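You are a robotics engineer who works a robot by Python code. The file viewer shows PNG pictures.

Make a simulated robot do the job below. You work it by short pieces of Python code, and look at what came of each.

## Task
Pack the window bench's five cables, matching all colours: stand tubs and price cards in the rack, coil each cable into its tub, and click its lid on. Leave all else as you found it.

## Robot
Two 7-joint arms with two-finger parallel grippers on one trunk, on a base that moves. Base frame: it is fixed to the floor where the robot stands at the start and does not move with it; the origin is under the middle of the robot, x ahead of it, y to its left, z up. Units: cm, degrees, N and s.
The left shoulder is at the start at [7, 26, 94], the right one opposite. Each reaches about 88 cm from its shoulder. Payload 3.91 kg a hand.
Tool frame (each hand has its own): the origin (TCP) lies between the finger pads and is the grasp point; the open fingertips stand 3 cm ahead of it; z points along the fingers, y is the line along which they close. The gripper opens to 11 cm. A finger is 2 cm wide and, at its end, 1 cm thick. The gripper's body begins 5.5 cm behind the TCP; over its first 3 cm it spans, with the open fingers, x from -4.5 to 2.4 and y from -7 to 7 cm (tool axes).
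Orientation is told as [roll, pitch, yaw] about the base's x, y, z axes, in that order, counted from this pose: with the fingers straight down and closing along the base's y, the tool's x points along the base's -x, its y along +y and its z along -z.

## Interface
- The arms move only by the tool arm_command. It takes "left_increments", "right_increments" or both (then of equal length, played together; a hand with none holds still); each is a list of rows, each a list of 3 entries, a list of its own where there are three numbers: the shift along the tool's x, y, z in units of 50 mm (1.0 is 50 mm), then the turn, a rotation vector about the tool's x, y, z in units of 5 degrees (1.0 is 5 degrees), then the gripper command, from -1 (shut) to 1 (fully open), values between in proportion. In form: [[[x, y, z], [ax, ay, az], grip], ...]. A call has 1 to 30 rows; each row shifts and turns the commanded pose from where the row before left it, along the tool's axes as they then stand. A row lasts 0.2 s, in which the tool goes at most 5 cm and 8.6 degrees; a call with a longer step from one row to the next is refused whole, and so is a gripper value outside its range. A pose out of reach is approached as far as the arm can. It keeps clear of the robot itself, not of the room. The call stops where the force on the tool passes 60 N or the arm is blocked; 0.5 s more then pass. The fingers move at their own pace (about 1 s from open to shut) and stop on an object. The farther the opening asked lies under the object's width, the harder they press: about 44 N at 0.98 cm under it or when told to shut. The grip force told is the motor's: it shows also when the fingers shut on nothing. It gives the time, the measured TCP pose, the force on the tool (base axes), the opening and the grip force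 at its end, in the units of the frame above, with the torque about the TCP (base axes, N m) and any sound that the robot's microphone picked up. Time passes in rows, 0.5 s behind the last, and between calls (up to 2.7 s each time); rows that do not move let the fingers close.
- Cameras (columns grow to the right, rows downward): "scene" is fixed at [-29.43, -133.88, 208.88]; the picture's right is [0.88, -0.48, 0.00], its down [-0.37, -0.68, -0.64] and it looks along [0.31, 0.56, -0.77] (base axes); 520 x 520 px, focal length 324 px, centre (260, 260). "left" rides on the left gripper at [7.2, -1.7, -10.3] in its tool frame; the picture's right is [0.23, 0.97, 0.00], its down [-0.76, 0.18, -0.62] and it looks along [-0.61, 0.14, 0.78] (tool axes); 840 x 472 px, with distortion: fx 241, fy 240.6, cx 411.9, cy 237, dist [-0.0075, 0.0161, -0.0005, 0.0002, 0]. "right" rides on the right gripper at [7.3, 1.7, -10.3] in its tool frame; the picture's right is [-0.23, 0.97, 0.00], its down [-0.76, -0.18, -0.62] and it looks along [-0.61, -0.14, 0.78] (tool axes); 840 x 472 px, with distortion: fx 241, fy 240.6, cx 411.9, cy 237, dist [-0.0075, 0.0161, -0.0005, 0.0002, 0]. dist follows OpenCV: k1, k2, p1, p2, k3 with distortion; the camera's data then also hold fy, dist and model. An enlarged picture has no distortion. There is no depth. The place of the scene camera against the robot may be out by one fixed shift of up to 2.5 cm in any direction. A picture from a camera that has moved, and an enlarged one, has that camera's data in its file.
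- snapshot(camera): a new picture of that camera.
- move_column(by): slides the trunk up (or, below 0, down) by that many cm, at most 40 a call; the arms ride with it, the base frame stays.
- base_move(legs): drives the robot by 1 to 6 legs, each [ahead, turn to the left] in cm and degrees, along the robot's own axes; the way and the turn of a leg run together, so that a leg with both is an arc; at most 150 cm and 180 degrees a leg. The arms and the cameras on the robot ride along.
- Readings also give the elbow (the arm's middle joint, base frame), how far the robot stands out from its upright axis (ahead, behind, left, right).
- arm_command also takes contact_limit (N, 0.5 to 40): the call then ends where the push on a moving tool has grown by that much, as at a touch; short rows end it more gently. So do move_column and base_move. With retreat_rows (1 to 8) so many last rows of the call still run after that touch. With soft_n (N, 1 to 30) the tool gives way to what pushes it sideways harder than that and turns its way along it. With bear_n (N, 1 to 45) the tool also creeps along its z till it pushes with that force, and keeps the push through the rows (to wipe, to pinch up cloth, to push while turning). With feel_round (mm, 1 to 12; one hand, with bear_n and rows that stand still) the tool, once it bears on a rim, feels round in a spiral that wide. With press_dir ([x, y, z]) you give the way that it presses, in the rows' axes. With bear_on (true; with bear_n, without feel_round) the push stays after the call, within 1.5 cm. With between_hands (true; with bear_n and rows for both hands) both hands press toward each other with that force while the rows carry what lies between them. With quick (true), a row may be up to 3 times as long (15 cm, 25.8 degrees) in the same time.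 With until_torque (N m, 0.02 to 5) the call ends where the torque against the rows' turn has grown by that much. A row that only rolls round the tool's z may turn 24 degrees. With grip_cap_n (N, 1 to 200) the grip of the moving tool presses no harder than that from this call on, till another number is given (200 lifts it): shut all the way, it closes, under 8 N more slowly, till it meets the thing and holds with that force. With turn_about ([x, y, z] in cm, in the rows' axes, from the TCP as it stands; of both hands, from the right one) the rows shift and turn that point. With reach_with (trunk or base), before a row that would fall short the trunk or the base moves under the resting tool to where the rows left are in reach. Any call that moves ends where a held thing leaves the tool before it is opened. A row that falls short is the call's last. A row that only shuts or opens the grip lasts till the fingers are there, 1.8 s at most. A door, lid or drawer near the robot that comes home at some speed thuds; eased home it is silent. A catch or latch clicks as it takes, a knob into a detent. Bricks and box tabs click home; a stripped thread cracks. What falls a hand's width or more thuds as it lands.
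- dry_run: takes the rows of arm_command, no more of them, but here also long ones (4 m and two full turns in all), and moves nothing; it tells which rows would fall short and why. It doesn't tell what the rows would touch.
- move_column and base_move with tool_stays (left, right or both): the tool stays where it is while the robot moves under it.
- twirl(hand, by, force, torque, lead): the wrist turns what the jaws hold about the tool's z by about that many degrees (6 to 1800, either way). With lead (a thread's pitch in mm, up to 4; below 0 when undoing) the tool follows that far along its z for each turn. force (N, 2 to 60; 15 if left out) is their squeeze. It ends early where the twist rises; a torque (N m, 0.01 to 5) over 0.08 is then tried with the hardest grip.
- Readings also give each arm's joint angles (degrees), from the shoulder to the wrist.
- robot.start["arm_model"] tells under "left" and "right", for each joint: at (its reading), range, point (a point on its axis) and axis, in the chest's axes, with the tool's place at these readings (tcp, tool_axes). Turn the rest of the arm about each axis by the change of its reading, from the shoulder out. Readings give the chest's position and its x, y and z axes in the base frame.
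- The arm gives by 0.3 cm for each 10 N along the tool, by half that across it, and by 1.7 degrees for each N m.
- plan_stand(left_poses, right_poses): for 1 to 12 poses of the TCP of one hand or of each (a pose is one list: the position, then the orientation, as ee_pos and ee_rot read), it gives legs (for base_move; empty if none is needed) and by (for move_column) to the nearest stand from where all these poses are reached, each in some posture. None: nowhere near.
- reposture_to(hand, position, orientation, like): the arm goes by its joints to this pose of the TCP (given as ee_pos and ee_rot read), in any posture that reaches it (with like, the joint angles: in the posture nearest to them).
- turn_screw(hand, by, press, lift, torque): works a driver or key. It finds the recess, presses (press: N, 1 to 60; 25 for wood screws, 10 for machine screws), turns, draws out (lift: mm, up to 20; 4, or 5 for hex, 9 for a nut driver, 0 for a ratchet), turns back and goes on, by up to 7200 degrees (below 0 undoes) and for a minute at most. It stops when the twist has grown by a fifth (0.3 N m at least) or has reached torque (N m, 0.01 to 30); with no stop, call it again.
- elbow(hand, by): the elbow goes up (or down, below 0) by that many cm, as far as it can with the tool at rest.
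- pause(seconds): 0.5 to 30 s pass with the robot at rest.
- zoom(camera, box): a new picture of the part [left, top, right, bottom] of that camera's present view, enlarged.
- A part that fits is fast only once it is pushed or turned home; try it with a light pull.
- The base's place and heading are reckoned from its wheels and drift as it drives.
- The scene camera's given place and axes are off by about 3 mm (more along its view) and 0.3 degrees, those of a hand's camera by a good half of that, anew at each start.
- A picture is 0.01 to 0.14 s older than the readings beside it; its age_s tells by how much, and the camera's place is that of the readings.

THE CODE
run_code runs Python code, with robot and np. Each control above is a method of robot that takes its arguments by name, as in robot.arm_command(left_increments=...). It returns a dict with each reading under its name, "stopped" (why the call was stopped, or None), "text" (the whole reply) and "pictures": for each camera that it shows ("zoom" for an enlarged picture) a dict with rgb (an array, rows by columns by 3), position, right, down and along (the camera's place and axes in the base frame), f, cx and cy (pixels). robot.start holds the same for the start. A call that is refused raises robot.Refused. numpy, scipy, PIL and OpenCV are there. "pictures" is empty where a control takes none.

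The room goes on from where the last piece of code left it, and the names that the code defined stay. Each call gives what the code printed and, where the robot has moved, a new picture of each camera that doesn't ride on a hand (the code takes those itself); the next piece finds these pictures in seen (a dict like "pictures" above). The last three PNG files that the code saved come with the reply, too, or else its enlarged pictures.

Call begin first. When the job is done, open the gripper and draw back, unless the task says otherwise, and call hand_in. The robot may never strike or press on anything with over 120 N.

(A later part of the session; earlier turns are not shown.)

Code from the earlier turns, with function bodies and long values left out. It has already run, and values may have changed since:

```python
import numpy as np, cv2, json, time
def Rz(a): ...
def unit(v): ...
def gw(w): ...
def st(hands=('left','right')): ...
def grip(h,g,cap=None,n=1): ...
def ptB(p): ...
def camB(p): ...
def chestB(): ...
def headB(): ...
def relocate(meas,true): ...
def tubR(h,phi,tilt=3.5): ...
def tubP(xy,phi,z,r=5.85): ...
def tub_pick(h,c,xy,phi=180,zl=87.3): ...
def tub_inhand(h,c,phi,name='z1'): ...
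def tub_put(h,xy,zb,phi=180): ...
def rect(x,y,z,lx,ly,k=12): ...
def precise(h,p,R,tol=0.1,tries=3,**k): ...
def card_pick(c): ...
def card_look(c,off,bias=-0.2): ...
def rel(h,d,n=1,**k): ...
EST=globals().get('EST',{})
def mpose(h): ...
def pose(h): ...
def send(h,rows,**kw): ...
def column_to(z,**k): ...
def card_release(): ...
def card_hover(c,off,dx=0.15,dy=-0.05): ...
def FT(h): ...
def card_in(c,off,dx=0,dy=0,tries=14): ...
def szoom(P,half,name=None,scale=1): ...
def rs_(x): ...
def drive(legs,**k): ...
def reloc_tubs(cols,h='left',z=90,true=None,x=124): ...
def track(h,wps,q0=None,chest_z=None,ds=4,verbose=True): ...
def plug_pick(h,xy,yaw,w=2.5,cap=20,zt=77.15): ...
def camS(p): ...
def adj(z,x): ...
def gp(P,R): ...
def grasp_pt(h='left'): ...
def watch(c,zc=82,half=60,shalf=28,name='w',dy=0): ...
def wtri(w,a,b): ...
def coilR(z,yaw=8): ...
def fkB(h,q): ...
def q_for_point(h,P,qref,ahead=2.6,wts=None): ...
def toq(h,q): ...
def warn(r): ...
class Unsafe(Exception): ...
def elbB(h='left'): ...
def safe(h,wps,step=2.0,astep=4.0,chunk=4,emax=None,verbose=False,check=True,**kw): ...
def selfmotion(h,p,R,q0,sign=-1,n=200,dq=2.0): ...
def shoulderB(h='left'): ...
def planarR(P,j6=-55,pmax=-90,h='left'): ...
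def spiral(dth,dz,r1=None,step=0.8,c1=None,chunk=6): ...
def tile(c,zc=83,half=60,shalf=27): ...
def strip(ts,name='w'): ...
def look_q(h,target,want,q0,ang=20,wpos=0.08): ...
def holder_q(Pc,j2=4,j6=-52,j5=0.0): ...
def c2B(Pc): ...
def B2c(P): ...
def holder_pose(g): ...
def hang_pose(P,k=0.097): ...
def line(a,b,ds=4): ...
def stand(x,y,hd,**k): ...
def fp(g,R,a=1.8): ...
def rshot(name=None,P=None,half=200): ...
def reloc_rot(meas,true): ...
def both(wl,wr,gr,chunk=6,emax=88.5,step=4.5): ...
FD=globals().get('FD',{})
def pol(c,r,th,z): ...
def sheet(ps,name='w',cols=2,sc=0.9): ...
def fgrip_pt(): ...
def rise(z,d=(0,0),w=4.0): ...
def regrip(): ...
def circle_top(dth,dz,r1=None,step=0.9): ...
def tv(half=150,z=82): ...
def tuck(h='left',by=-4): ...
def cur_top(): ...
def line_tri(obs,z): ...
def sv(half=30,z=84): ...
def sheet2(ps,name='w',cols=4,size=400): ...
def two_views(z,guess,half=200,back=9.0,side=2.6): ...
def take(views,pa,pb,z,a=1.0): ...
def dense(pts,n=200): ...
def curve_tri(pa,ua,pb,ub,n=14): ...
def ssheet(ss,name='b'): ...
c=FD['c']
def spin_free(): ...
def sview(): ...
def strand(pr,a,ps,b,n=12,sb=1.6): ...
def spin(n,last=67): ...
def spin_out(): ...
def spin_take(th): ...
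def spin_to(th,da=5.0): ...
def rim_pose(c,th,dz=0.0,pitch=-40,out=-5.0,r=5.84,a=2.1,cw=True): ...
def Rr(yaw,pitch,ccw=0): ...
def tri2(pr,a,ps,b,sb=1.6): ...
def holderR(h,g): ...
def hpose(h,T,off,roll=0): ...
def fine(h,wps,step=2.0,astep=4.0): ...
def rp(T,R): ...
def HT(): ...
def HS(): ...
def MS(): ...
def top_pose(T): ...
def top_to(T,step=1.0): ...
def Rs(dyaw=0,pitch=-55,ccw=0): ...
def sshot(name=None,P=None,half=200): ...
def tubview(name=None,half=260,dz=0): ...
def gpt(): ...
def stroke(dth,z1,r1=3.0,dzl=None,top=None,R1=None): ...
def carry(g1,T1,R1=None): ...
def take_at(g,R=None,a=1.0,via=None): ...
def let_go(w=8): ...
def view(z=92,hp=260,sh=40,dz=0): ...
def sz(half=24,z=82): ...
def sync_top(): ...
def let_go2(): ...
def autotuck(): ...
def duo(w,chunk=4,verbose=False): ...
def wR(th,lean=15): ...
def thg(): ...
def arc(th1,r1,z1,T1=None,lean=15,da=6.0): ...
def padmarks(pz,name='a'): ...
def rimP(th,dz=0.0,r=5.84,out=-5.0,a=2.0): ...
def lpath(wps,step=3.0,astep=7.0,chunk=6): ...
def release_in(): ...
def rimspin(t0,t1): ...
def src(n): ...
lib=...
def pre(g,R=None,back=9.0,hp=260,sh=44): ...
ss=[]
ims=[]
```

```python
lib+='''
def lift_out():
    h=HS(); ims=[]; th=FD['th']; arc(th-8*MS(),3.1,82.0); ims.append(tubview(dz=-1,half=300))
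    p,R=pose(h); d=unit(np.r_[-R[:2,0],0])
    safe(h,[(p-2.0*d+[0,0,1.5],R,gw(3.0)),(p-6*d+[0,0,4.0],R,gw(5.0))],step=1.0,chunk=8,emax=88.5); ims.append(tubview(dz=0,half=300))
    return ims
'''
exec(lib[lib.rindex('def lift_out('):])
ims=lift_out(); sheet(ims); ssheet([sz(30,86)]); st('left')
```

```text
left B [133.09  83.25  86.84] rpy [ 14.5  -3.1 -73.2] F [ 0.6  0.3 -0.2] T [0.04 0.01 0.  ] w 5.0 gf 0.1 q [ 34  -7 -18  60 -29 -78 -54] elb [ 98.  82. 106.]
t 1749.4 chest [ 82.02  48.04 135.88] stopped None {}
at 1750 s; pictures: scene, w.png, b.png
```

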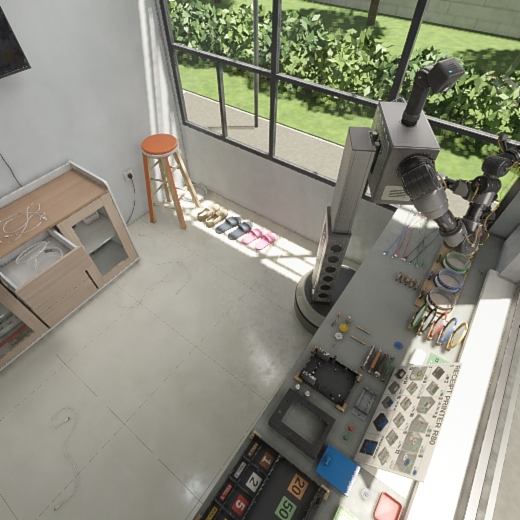

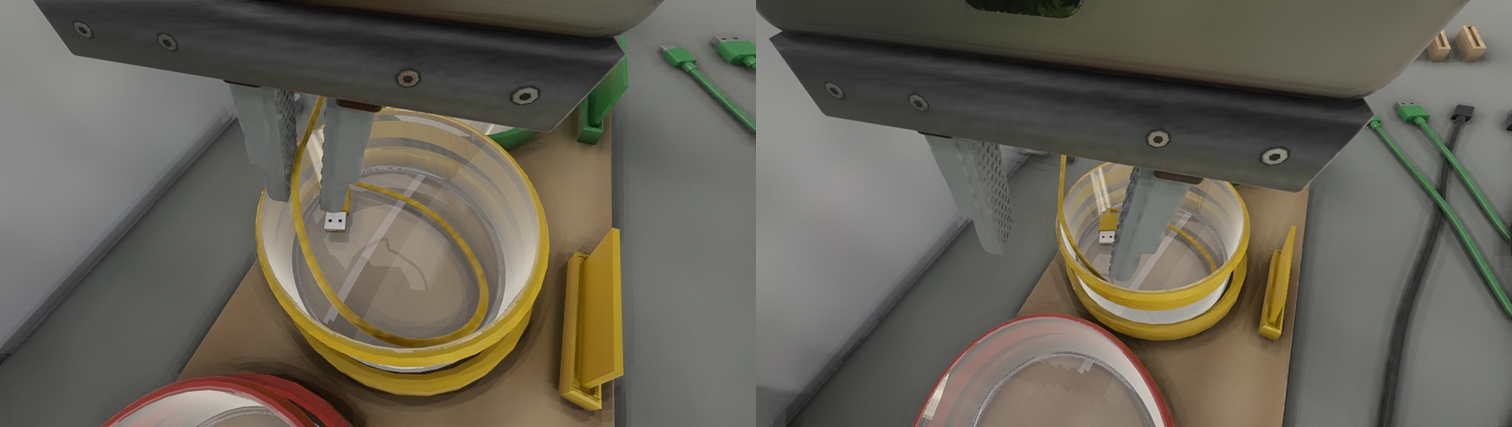

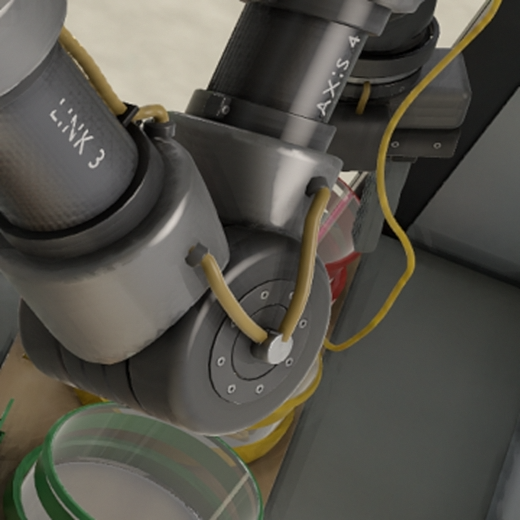

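```python
lib+='''
def back_to_view(z=92,hp=300,sh=44):
    h=HS(); m=MS(); c=FD['c']
    column_to(FD.get('zc',142.5),tool_stays='both'); EST.clear(); sync_top(); autotuck()
    B=lambda x,y,zz: np.r_[c,0]+Rz(headB())@np.array([x,-y*m,0])+[0,0,zz]
    lpath([(B(-3.5,9.5,91),Rr(headB()+28*m,-25,50*m)),(B(-12,9,94),Rr(headB()+22*m,-40,15*m))])
    return view(z=z,hp=hp,sh=sh)
'''
exec(lib[lib.rindex('def back_to_view('):])
pr,ps=back_to_view(); st()
```

```text
left B [114.01  73.12  96.  ] rpy [  0.  -45.   14.2] F [-0.7 -0.3 -0.4] T [-0.01 -0.05 -0.02] w 7.95 gf 0.2 q [-16  -7 -33 115  36 -53 -30] elb [ 72.  65. 106.]
right B [130.8   74.1  140.47] rpy [109.5  23.9 -21.1] F [-0.9  0.4  0.6] T [0.01 0.04 0.01] w 1.0 gf 22.1 q [ 31   6 -39 127  13 -42 128] elb [121.  39. 111.]
t 1756.3 chest [ 82.16  47.98 142.48] stopped None {}
at 1756 s; pictures: scene, a.png, c.png
```

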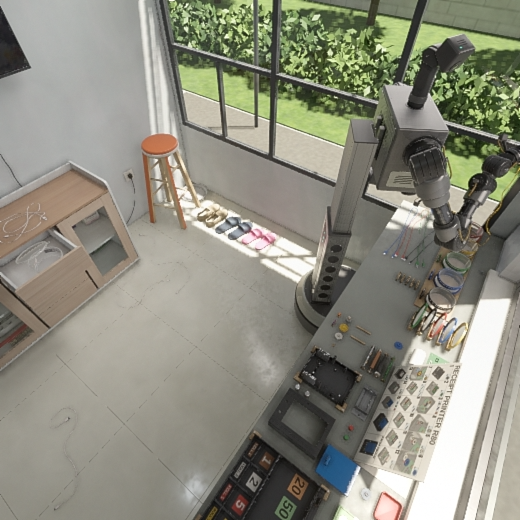

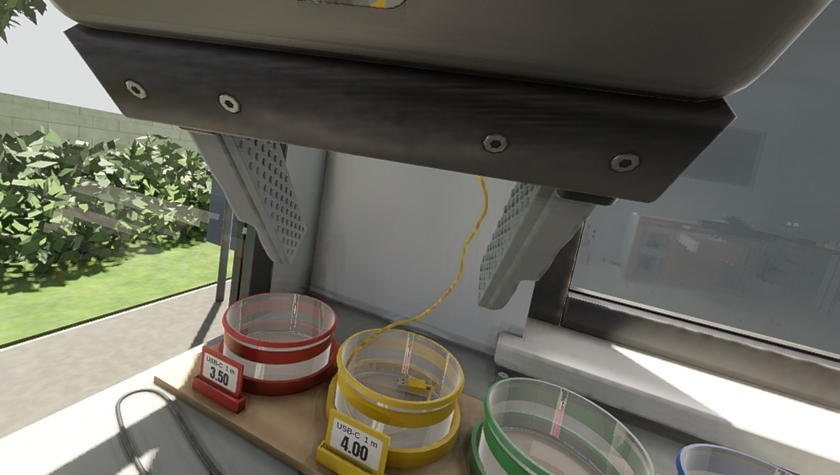

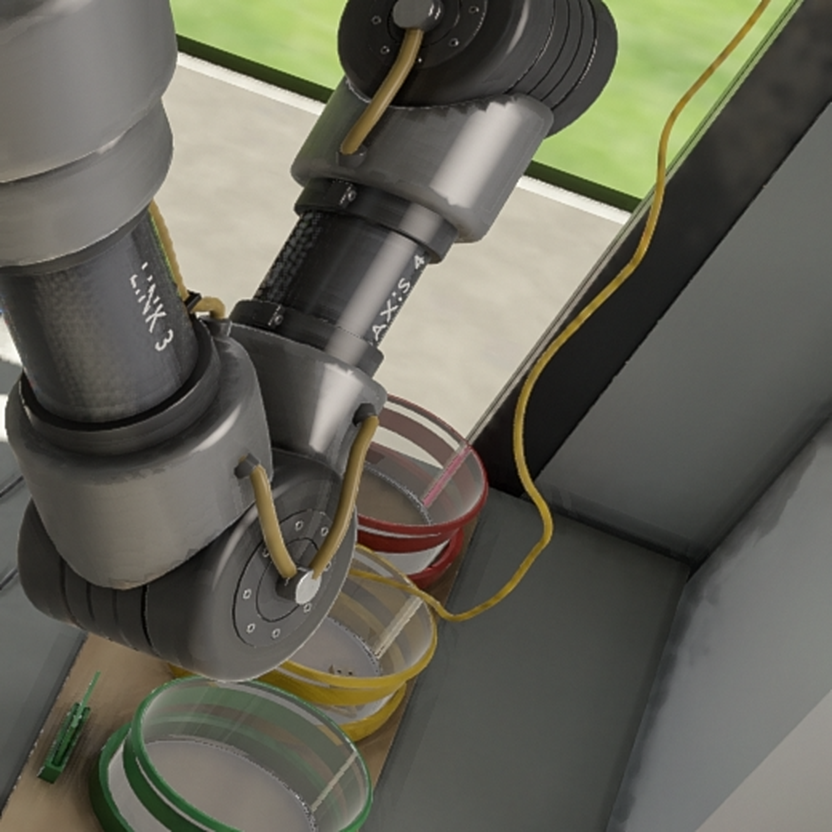

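```python
cv=strand(pr,[(350,358),(375,335),(405,322),(435,305),(458,280),(467,245),(484,212),(482,180)],ps,[(358,573),(410,588),(455,618),(500,595),(545,535),(525,480),(520,410),(560,340),(635,260),(660,180),(680,105)],12)
pr,ps=pre([133,73,105],R=Rs(5),back=12,hp=300); 
```

```text
[[133.5  82.6  76.8   0.7   0.    6.2  76.2]
 [134.1  81.4  78.9   0.    2.5   5.2  66.5]
 [136.5  80.4  79.6   0.    5.1   5.8  40.4]
 [138.5  78.8  80.3   0.    7.8   6.8  18.6]
 [138.4  76.7  82.3   0.   10.6   6.4   0.9]
 [138.4  75.   84.3   0.   13.3   6.5 345.5]
 [138.5  73.8  86.6   0.1  15.8   7.  336.1]
 [138.7  73.5  88.9   0.   18.2   7.3 335.4]
 [138.4  73.3  91.4   0.   20.7   7.1 332.8]
 [136.9  72.4  93.8   0.1  23.7   6.4 318.9]
 [135.2  72.1  96.    0.   26.5   5.5 304.2]
 [134.   72.6  98.    0.   28.9   4.4 295.2]]
at 1758 s; pictures: scene, a.png, c.png
```

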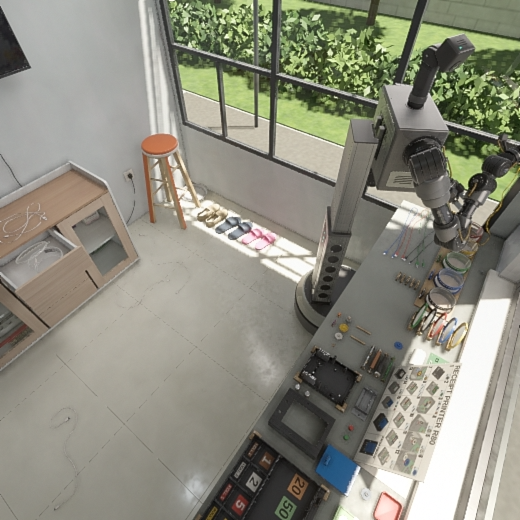

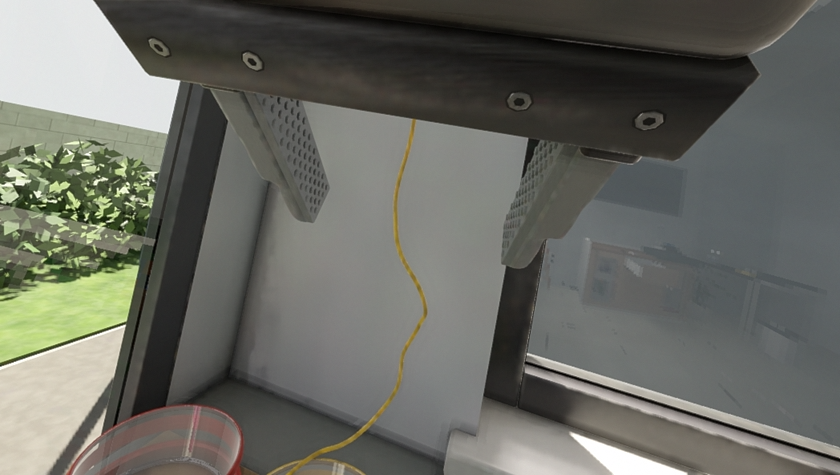

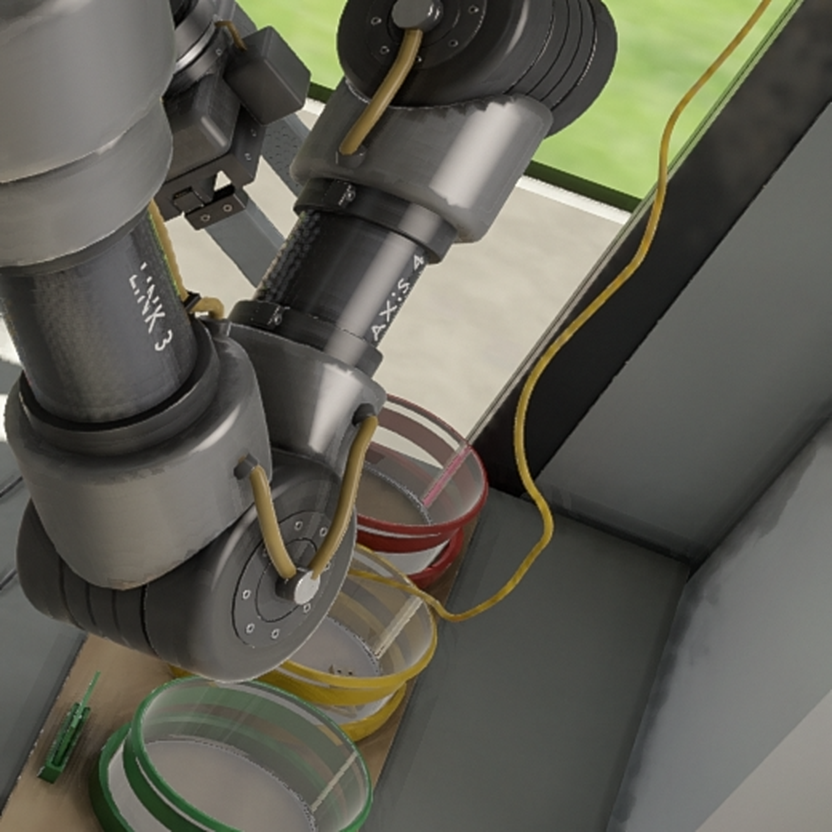

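```python
cv=strand(pr,[(330,448),(365,428),(395,390),(404,352),(425,312),(413,278),(397,240),(398,190),(408,150),(413,122)],ps,[(410,588),(455,618),(500,595),(545,535),(525,480),(520,410),(560,340),(635,260),(660,180),(680,105),(760,8)],14)
```

```text
[[138.4  78.8  80.4   0.    0.    6.7  18.9]
 [138.4  76.6  82.4   0.    3.    6.3   0.3]
 [138.4  74.8  84.6   0.1   5.8   6.6 344.6]
 [138.6  73.8  87.    0.    8.4   7.1 337. ]
 [138.8  73.8  89.4   0.   10.8   7.3 337.4]
 [137.8  73.   92.4   0.   14.1   6.8 328.3]
 [135.3  71.9  95.7   0.   18.4   5.7 304.9]
 [133.9  72.6  98.1   0.   21.2   4.4 294.9]
 [133.5  74.   99.9   0.   23.5   3.  299.4]
 [133.8  75.1 101.7   0.   25.6   2.2 318.6]
 [134.2  75.8 103.9   0.   28.    2.3 338.7]
 [134.4  75.8 106.2   0.   30.3   2.5 341.1]
 [134.   75.5 108.5   0.1  32.7   2.2 330.6]
 [133.3  75.4 110.7   0.1  35.    1.7 313.3]]
at 1758 s; pictures: none, as the robot has not moved
```

```python
ok,p=take_at([134.4,75.8,106.2],Rs(5)); assert ok
ims=[];ss=[]
stroke(-85,101.5,3.8,R1=Rs(0,-52)); ims.append(sshot(None,np.r_[c,84],330)); ss.append(sz(28,86))
stroke(-85,95.5,3.8,R1=Rs(-10,-50,-15)); ims.append(sshot(None,np.r_[c,82],300)); ss.append(sz(28,86))
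sheet(ims); ssheet(ss)
```

```text
w 0.23
stroke to th 254 z 101.5 top [131.5  74.7 135.4] elb [ 85.  73. 106.] [119.  38. 110.] F [-1.2 -0.2  0.5]
stroke to th 169 z 95.5 top [130.1  77.  129.3] elb [ 83.  79. 106.] [118.  37. 110.] F [-0.1 -0.3  0.5]
at 1773 s; pictures: scene, w.png, b.png
```

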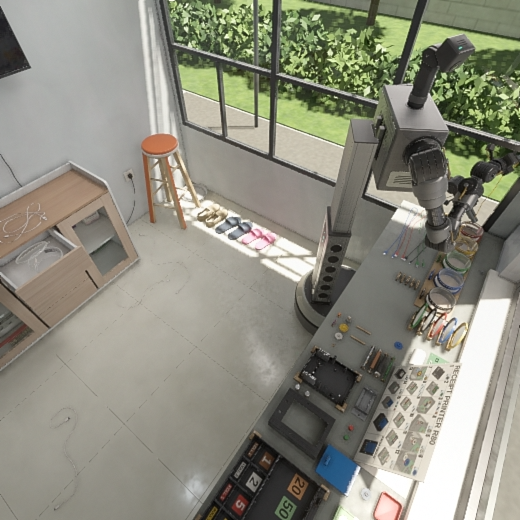

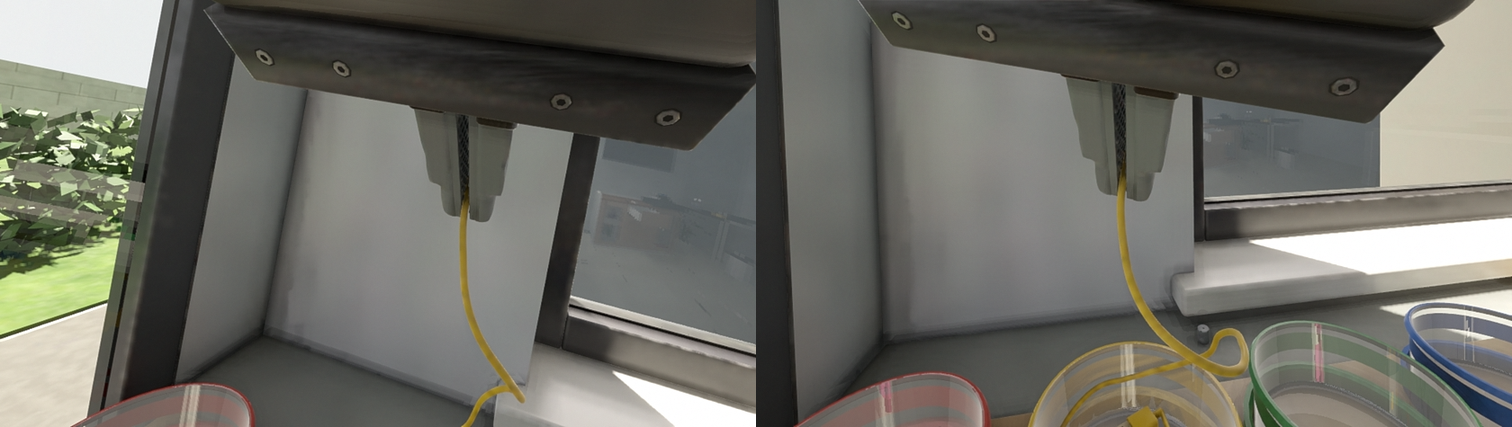

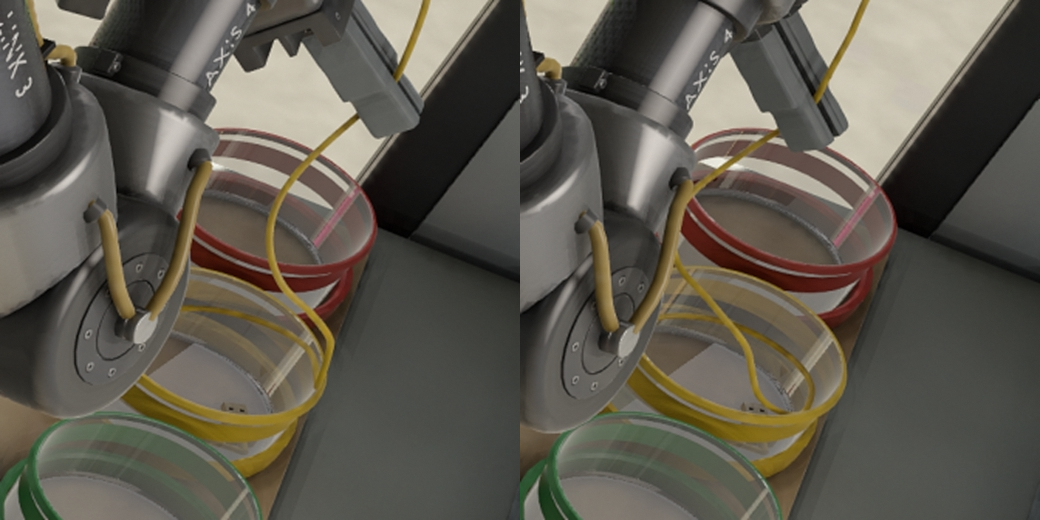

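```python
stroke(-50,94.0,4.5,R1=Rs(-5,-46,-38)); pr=sshot('a',np.r_[c,83],280); ps=szoom(np.r_[c,84],24,'c',1.6)
```

```text
stroke to th 118 z 94.0 top [131.1  78.4 127.8] elb [ 85.  84. 107.] [118.  37. 110.] F [0.5 0.8 0. ]
at 1775 s; pictures: scene, a.png, c.png
```

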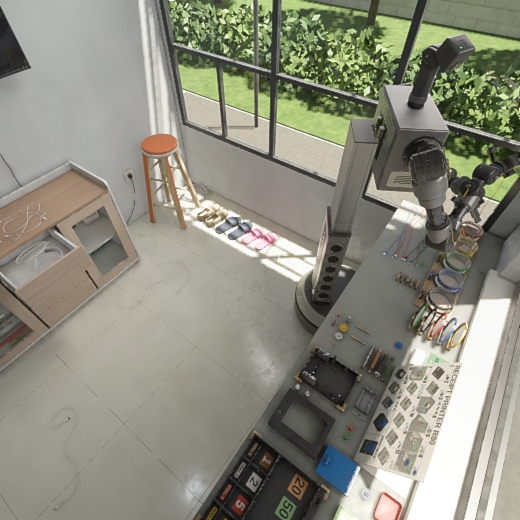

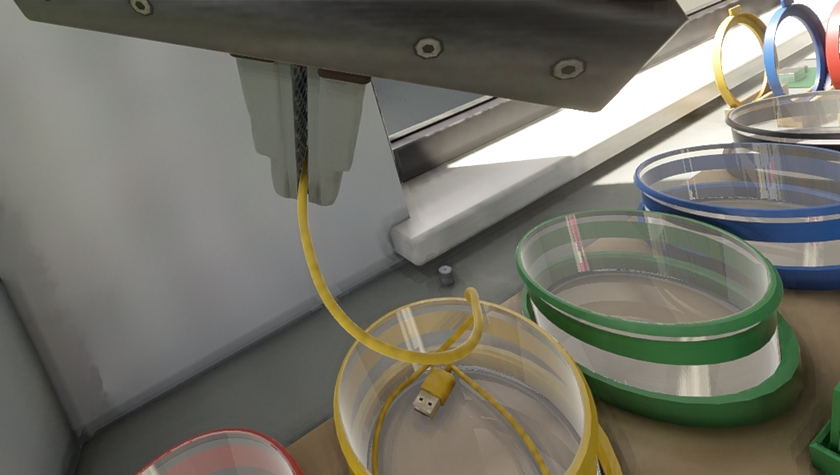

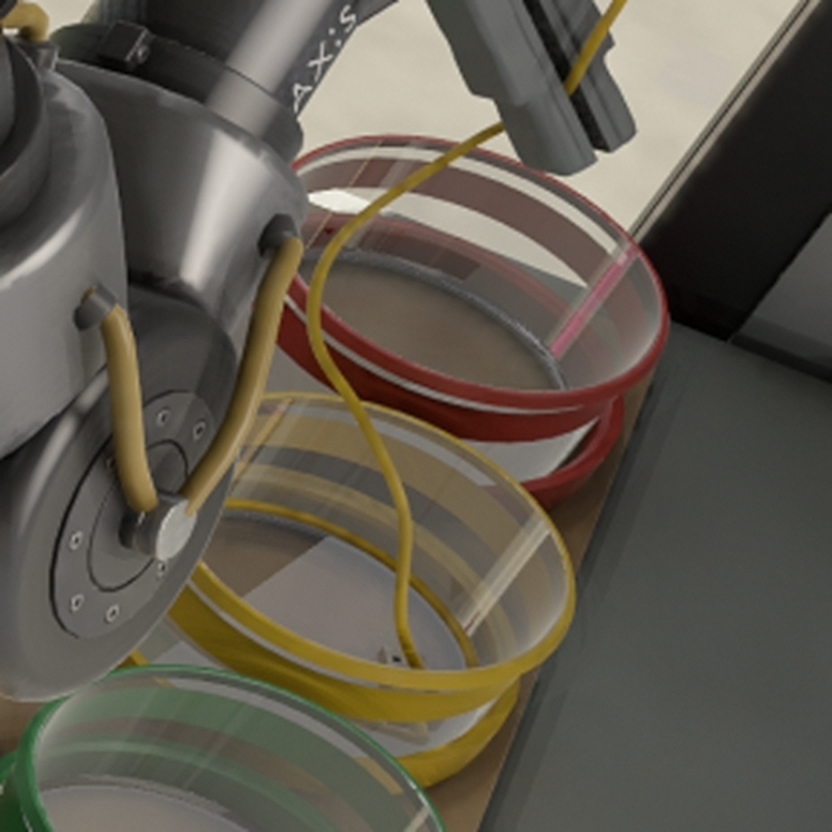

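```python
ss=[];ims=[]
stroke(-35,89.5,4.3,R1=Rs(-8,-44,-55)); ss.append(sz()); ims.append(tubview(dz=1,half=300))
stroke(-30,85.0,3.8,R1=Rr(0,-25,-50)); ss.append(sz()); ims.append(tubview(dz=0,half=300))
ssheet(ss); sheet(ims); st()
```

```text
tuck left [ 88.5  85.9 109.1] -> [ 88.5  82.8 108. ] [ 21   4 -30  72 -21 -42 -38]
stroke to th 84 z 89.5 top [132.3  78.6 123.3] elb [ 88.  83. 108.] [117.  35. 108.] F [0.1 0.6 0.1]
stroke to th 53 z 85.0 top [133.3  78.2 118.7] elb [ 96.  80. 112.] [116.  33. 108.] F [-0.1  0.  -0.7]
left B [133.97  79.6   85.91] rpy [ 19.7 -15.7 -52.8] F [-0.1  0.  -0.7] T [0.01 0.   0.01] w 0.24 gf 21.3 q [ 30  -6 -30  51 -16 -54 -34] elb [ 96.  81. 112.]
right B [131.41  77.87 119.52] rpy [ 89.8  25.  -29.3] F [ 0.4  0.7 -0.4] T [ 0.02 -0.02  0.01] w 1.0 gf 22.6 q [ 20   9 -45 110  13 -32 129] elb [116.  34. 108.]
t 1781.1 chest [ 82.01  48.11 142.49] stopped None {}
at 1781 s; pictures: scene, b.png, w.png
```

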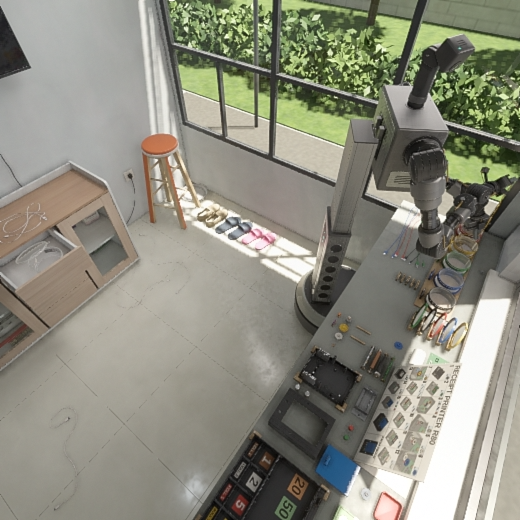

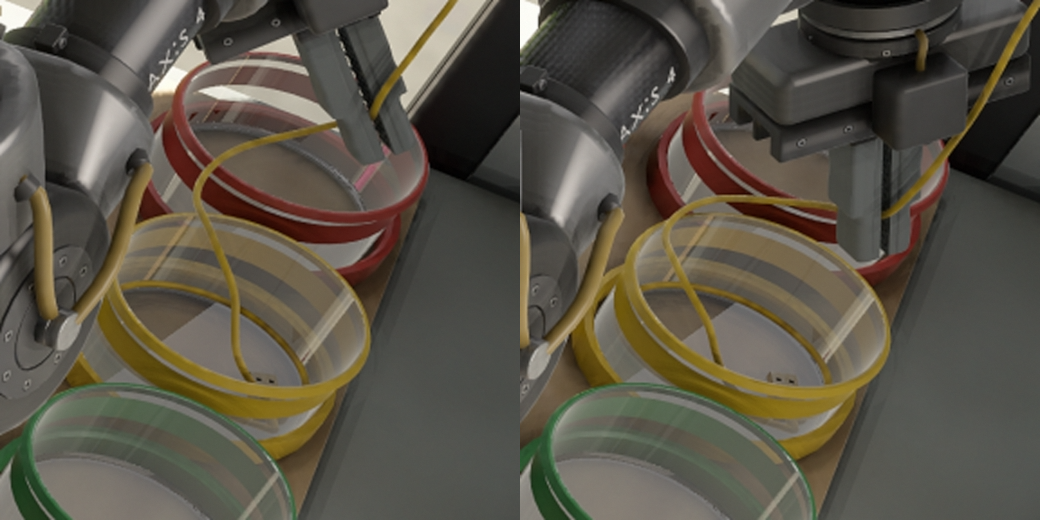

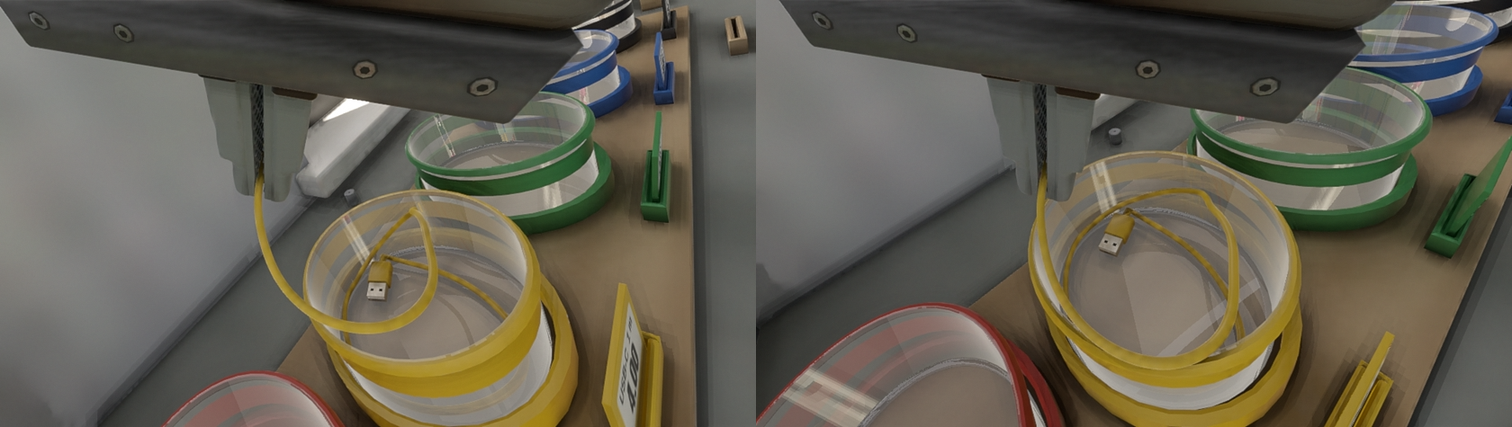

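```python
column_to(136,tool_stays='both'); EST.clear(); sync_top(); autotuck()
ims=[];ss=[]
stroke(-22,82.0,3.4,R1=wR(31,18)); ims.append(tubview(dz=-1,half=300)); ss.append(sz())
stroke(-3,79.5,3.4,dzl=3.5,R1=wR(28,15),top=pol(c,3,-40,0)[:2]); ims.append(tubview(dz=-1,half=300)); ss.append(sz())
ssheet(ss); sheet(ims); st()
```

```text
stroke to th 29 z 82.0 top [133.8  77.6 115.8] elb [ 99.  79. 107.] [117.  34. 102.] F [ 0.2 -0.3  0.4]
stroke to th 26 z 79.5 top [134.4  74.7 112.3] elb [101.  79. 109.] [115.  31. 101.] F [0.8 0.6 0.4]
left B [134.9   78.07  80.47] rpy [ 13.8  -5.8 -62.6] F [0.8 0.6 0.4] T [-0.02 -0.02  0.01] w 0.24 gf 20.4 q [ 38 -11 -32  40 -20 -61 -39] elb [101.  80. 109.]
right B [132.53  74.47 113.09] rpy [ 89.8  25.  -33.1] F [-0.2  0.7 -0.1] T [-0.01  0.    0.  ] w 1.0 gf 22.6 q [ 17  11 -43 114  16 -33 126] elb [115.  32. 101.]
t 1785.2 chest [ 82.05  48.06 136.02] stopped None {}
at 1785 s; pictures: scene, b.png, w.png
```

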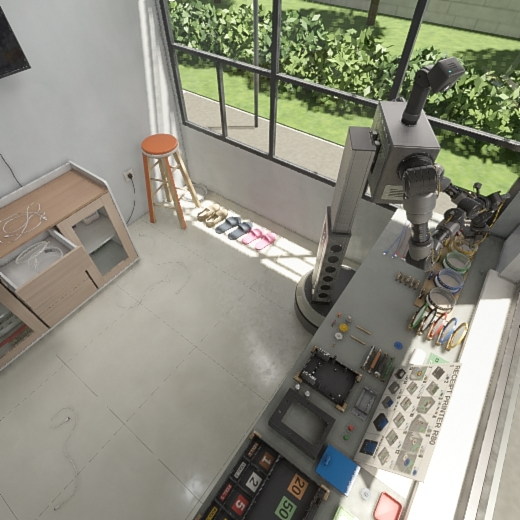

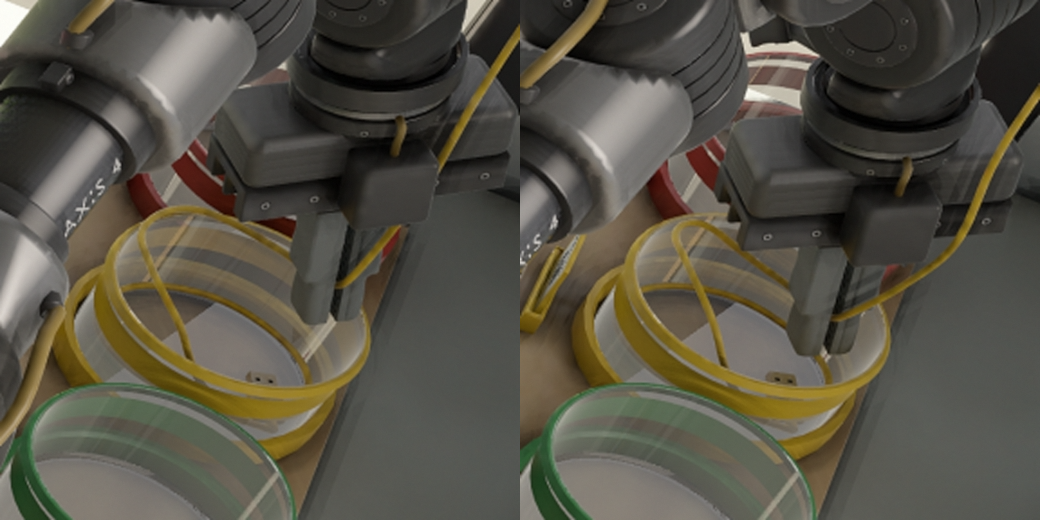

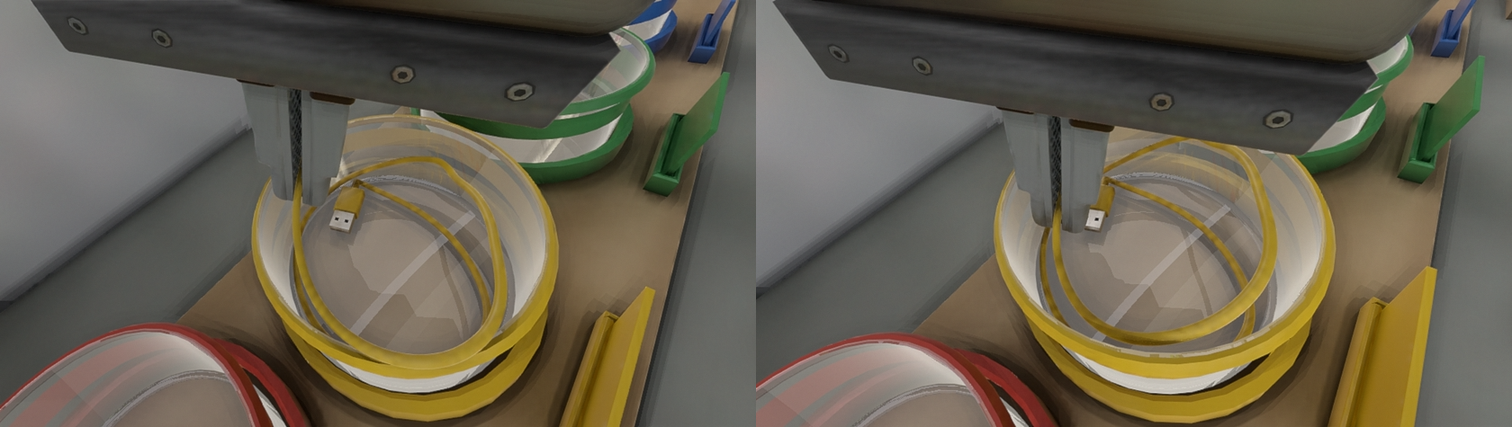

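```python
pr=sshot('a',np.r_[c,78.5],270); ps=szoom(np.r_[c,79],16,'c',1.6)
```

```text
at 1785 s; pictures: a.png, c.png
```

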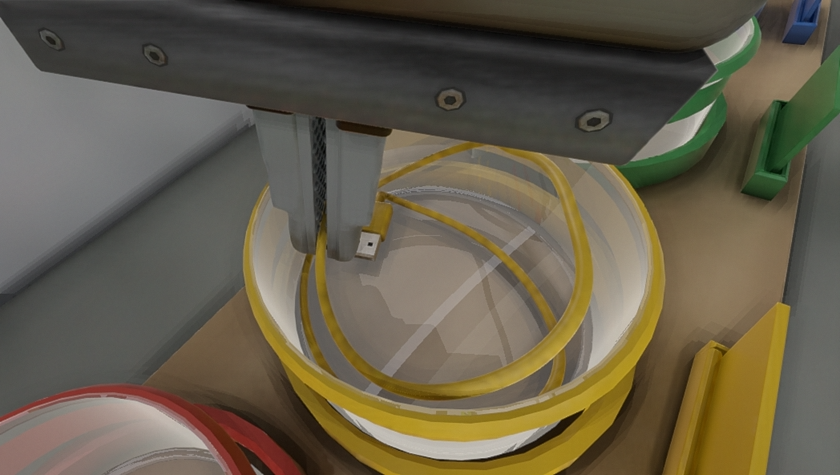

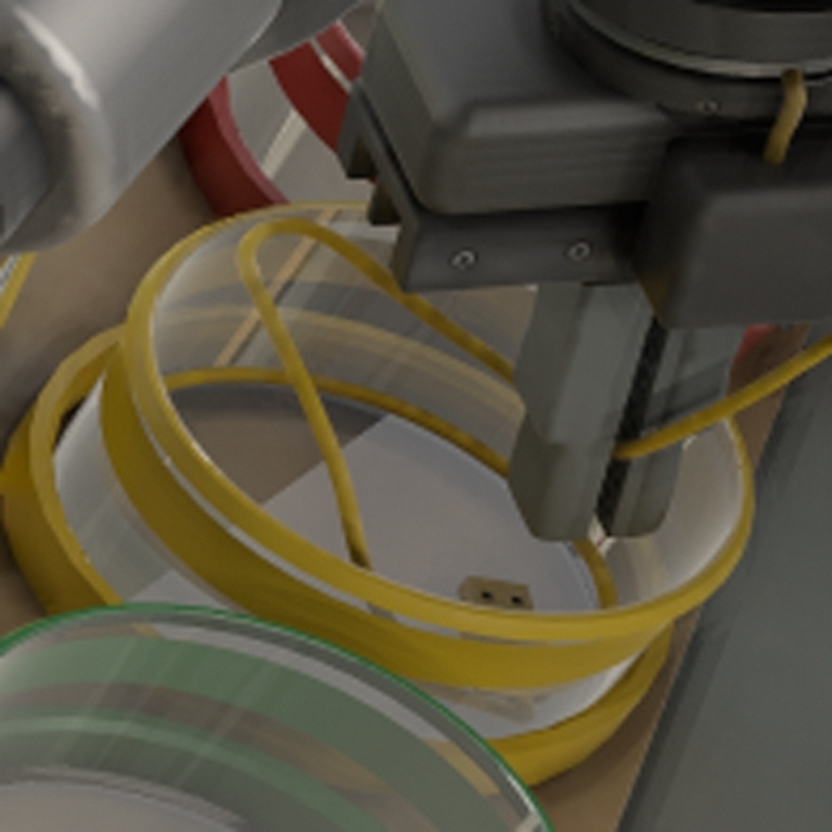

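```python
cv=strand(pr,[(480,147),(535,158),(567,195),(584,270),(560,340),(490,382),(420,390),(360,365),(325,300),(322,235)],ps,[(400,640),(362,565),(335,460),(290,350),(248,260),(275,227),(330,240),(400,295),(515,378),(600,440)],12)
```

```text
[[132.8  71.5  78.4   0.    0.    5.2 277.7]
 [130.1  73.6  80.6   0.    4.    3.6 236.9]
 [128.4  76.6  82.5   0.    8.    3.6 179.7]
 [127.9  76.5  80.8   0.    9.8   4.2 182. ]
 [127.5  77.9  80.6   0.1  11.3   4.7 164.4]
 [127.7  78.8  79.9   0.1  12.5   4.9 153. ]
 [128.5  79.4  78.1   0.   14.5   4.6 142.7]
 [129.2  80.7  79.2   0.   16.4   5.  124.6]
 [131.9  80.3  73.9   0.   22.4   3.7  93.3]
 [132.4  81.   77.8   0.   26.4   4.5  86.3]
 [134.   80.1  78.1   0.   28.3   4.   62. ]
 [135.2  78.7  78.7   0.   30.3   3.7  34.4]]
at 1785 s; pictures: none, as the robot has not moved
```

```python
ims=[];ss=[]
stroke(0,79.0,3.1,dzl=1.0,R1=wR(26,30),top=FD['top'][:2]); ims.append(tubview(dz=-1.5,half=290)); ss.append(sz(16,79))
stroke(6,77.6,3.1,dzl=1.5,R1=wR(32,30),top=FD['top'][:2]); ims.append(tubview(dz=-1.5,half=290)); ss.append(sz(16,79))
ssheet(ss); sheet(ims); st()
```

```text
stroke to th 26 z 79.0 top [134.4  74.7 111.3] elb [ 95.  81. 105.] [115.  31. 101.] F [ 0.1 -0.2  1. ]
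stroke to th 32 z 77.6 top [134.4  74.7 109.8] elb [ 95.  80. 105.] [114.  31. 100.] F [-1.1 -0.7  2.9]
left B [134.25  78.17  78.49] rpy [ 27.3 -13.1 -61.2] F [-1.1 -0.7  2.9] T [-0.06 -0.   -0.04] w 0.24 gf 20.6 q [ 30  -5 -40  52 -11 -48 -37] elb [ 95.  81. 105.]
right B [132.53  74.44 110.58] rpy [ 89.8  25.  -33.2] F [-0.6  0.4 -0.3] T [ 0.   -0.01  0.  ] w 1.0 gf 22.1 q [ 15  11 -43 112  16 -29 126] elb [114.  31. 100.]
t 1787.7 chest [ 82.03  48.05 136.02] stopped None {}
at 1788 s; pictures: scene, b.png, w.png
```

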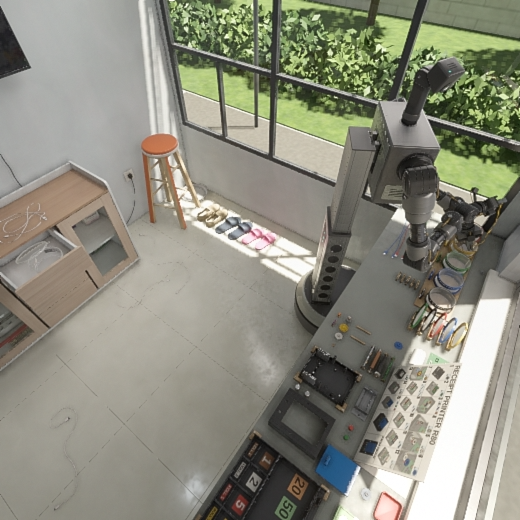

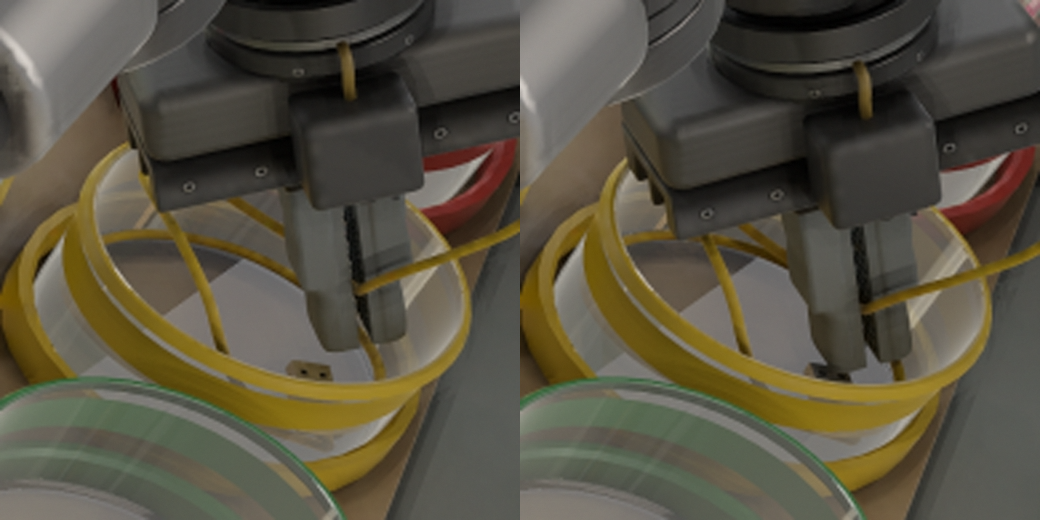

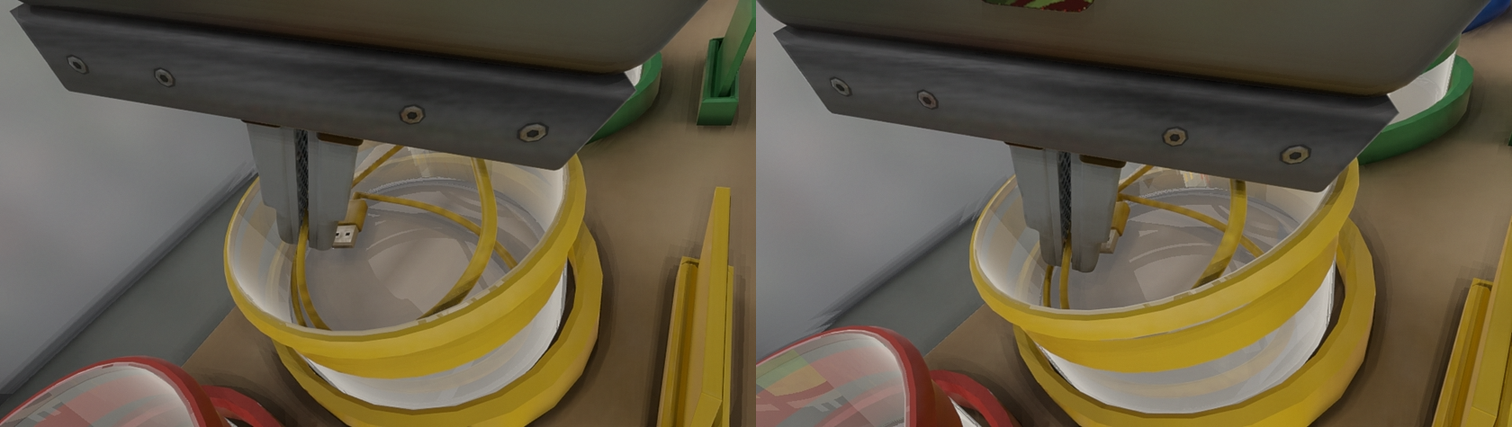

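```python
ims=[];ss=[]
for th in (47,62):
    arc(th,3.3,77.9,lean=24); ims.append(tubview(dz=-1.5,half=290)); ss.append(sz(16,79)); print(FT('left')[0].round(1))
ssheet(ss); sheet(ims); st('left')
```

```text
[-0.4 -0.4  1.3]
[ 0.  -0.4 -0.4]
left B [133.22  79.5   78.81] rpy [ 13.7 -19.9 -30.5] F [ 0.  -0.4 -0.4] T [-0.   -0.01  0.01] w 0.24 gf 20.6 q [ 27  -9 -27  52  -6 -56 -24] elb [ 95.  79. 104.]
t 1790.0 chest [ 82.09  48.06 136.02] stopped None {}
at 1790 s; pictures: scene, b.png, w.png
```

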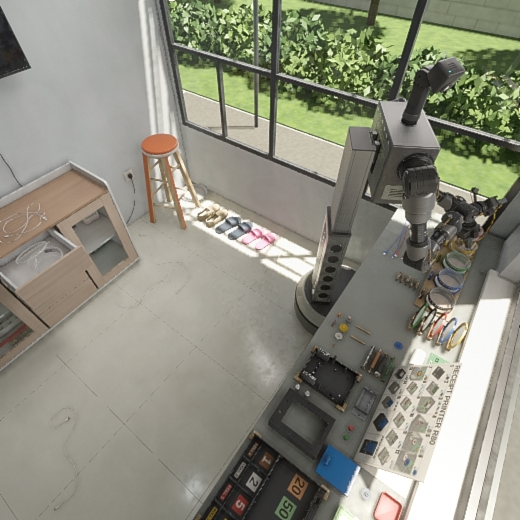

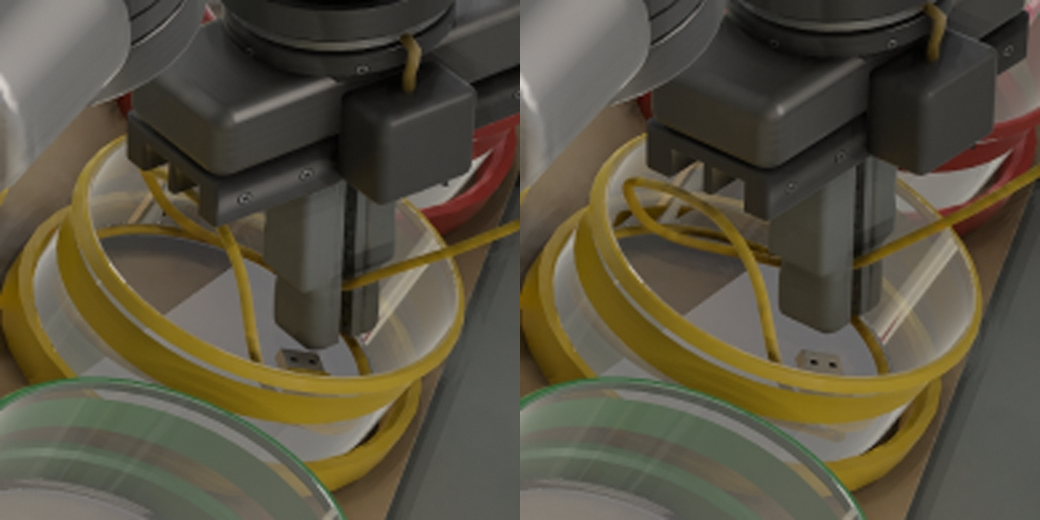

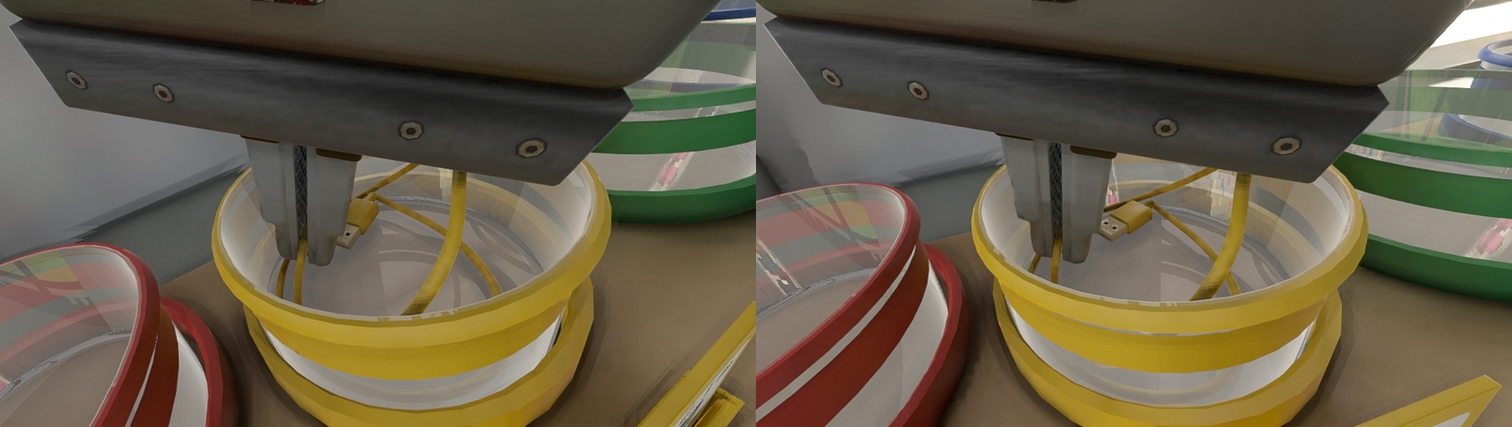

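```python
ims=[];ss=[]
arc(36,3.1,77.9,T1=pol(c,5,-90,106.5),lean=26); ims.append(tubview(dz=-1.5,half=290)); ss.append(sz(22,82))
grip('left',gw(0.65),n=3); ims.append(tubview(dz=-1.5,half=290)); ss.append(sz(22,82))
ssheet(ss); sheet(ims); st('left')
```

```text
left B [134.15  78.35  78.79] rpy [ 22.7 -13.1 -56.7] F [ 0.5  0.1 -0.2] T [ 0.01 -0.02 -0.03] w 0.68 gf 0.1 q [ 31  -6 -37  50 -13 -52 -34] elb [ 96.  81. 105.]
t 1798.8 chest [ 82.07  48.06 136.04] stopped None {}
at 1799 s; pictures: scene, b.png, w.png
```

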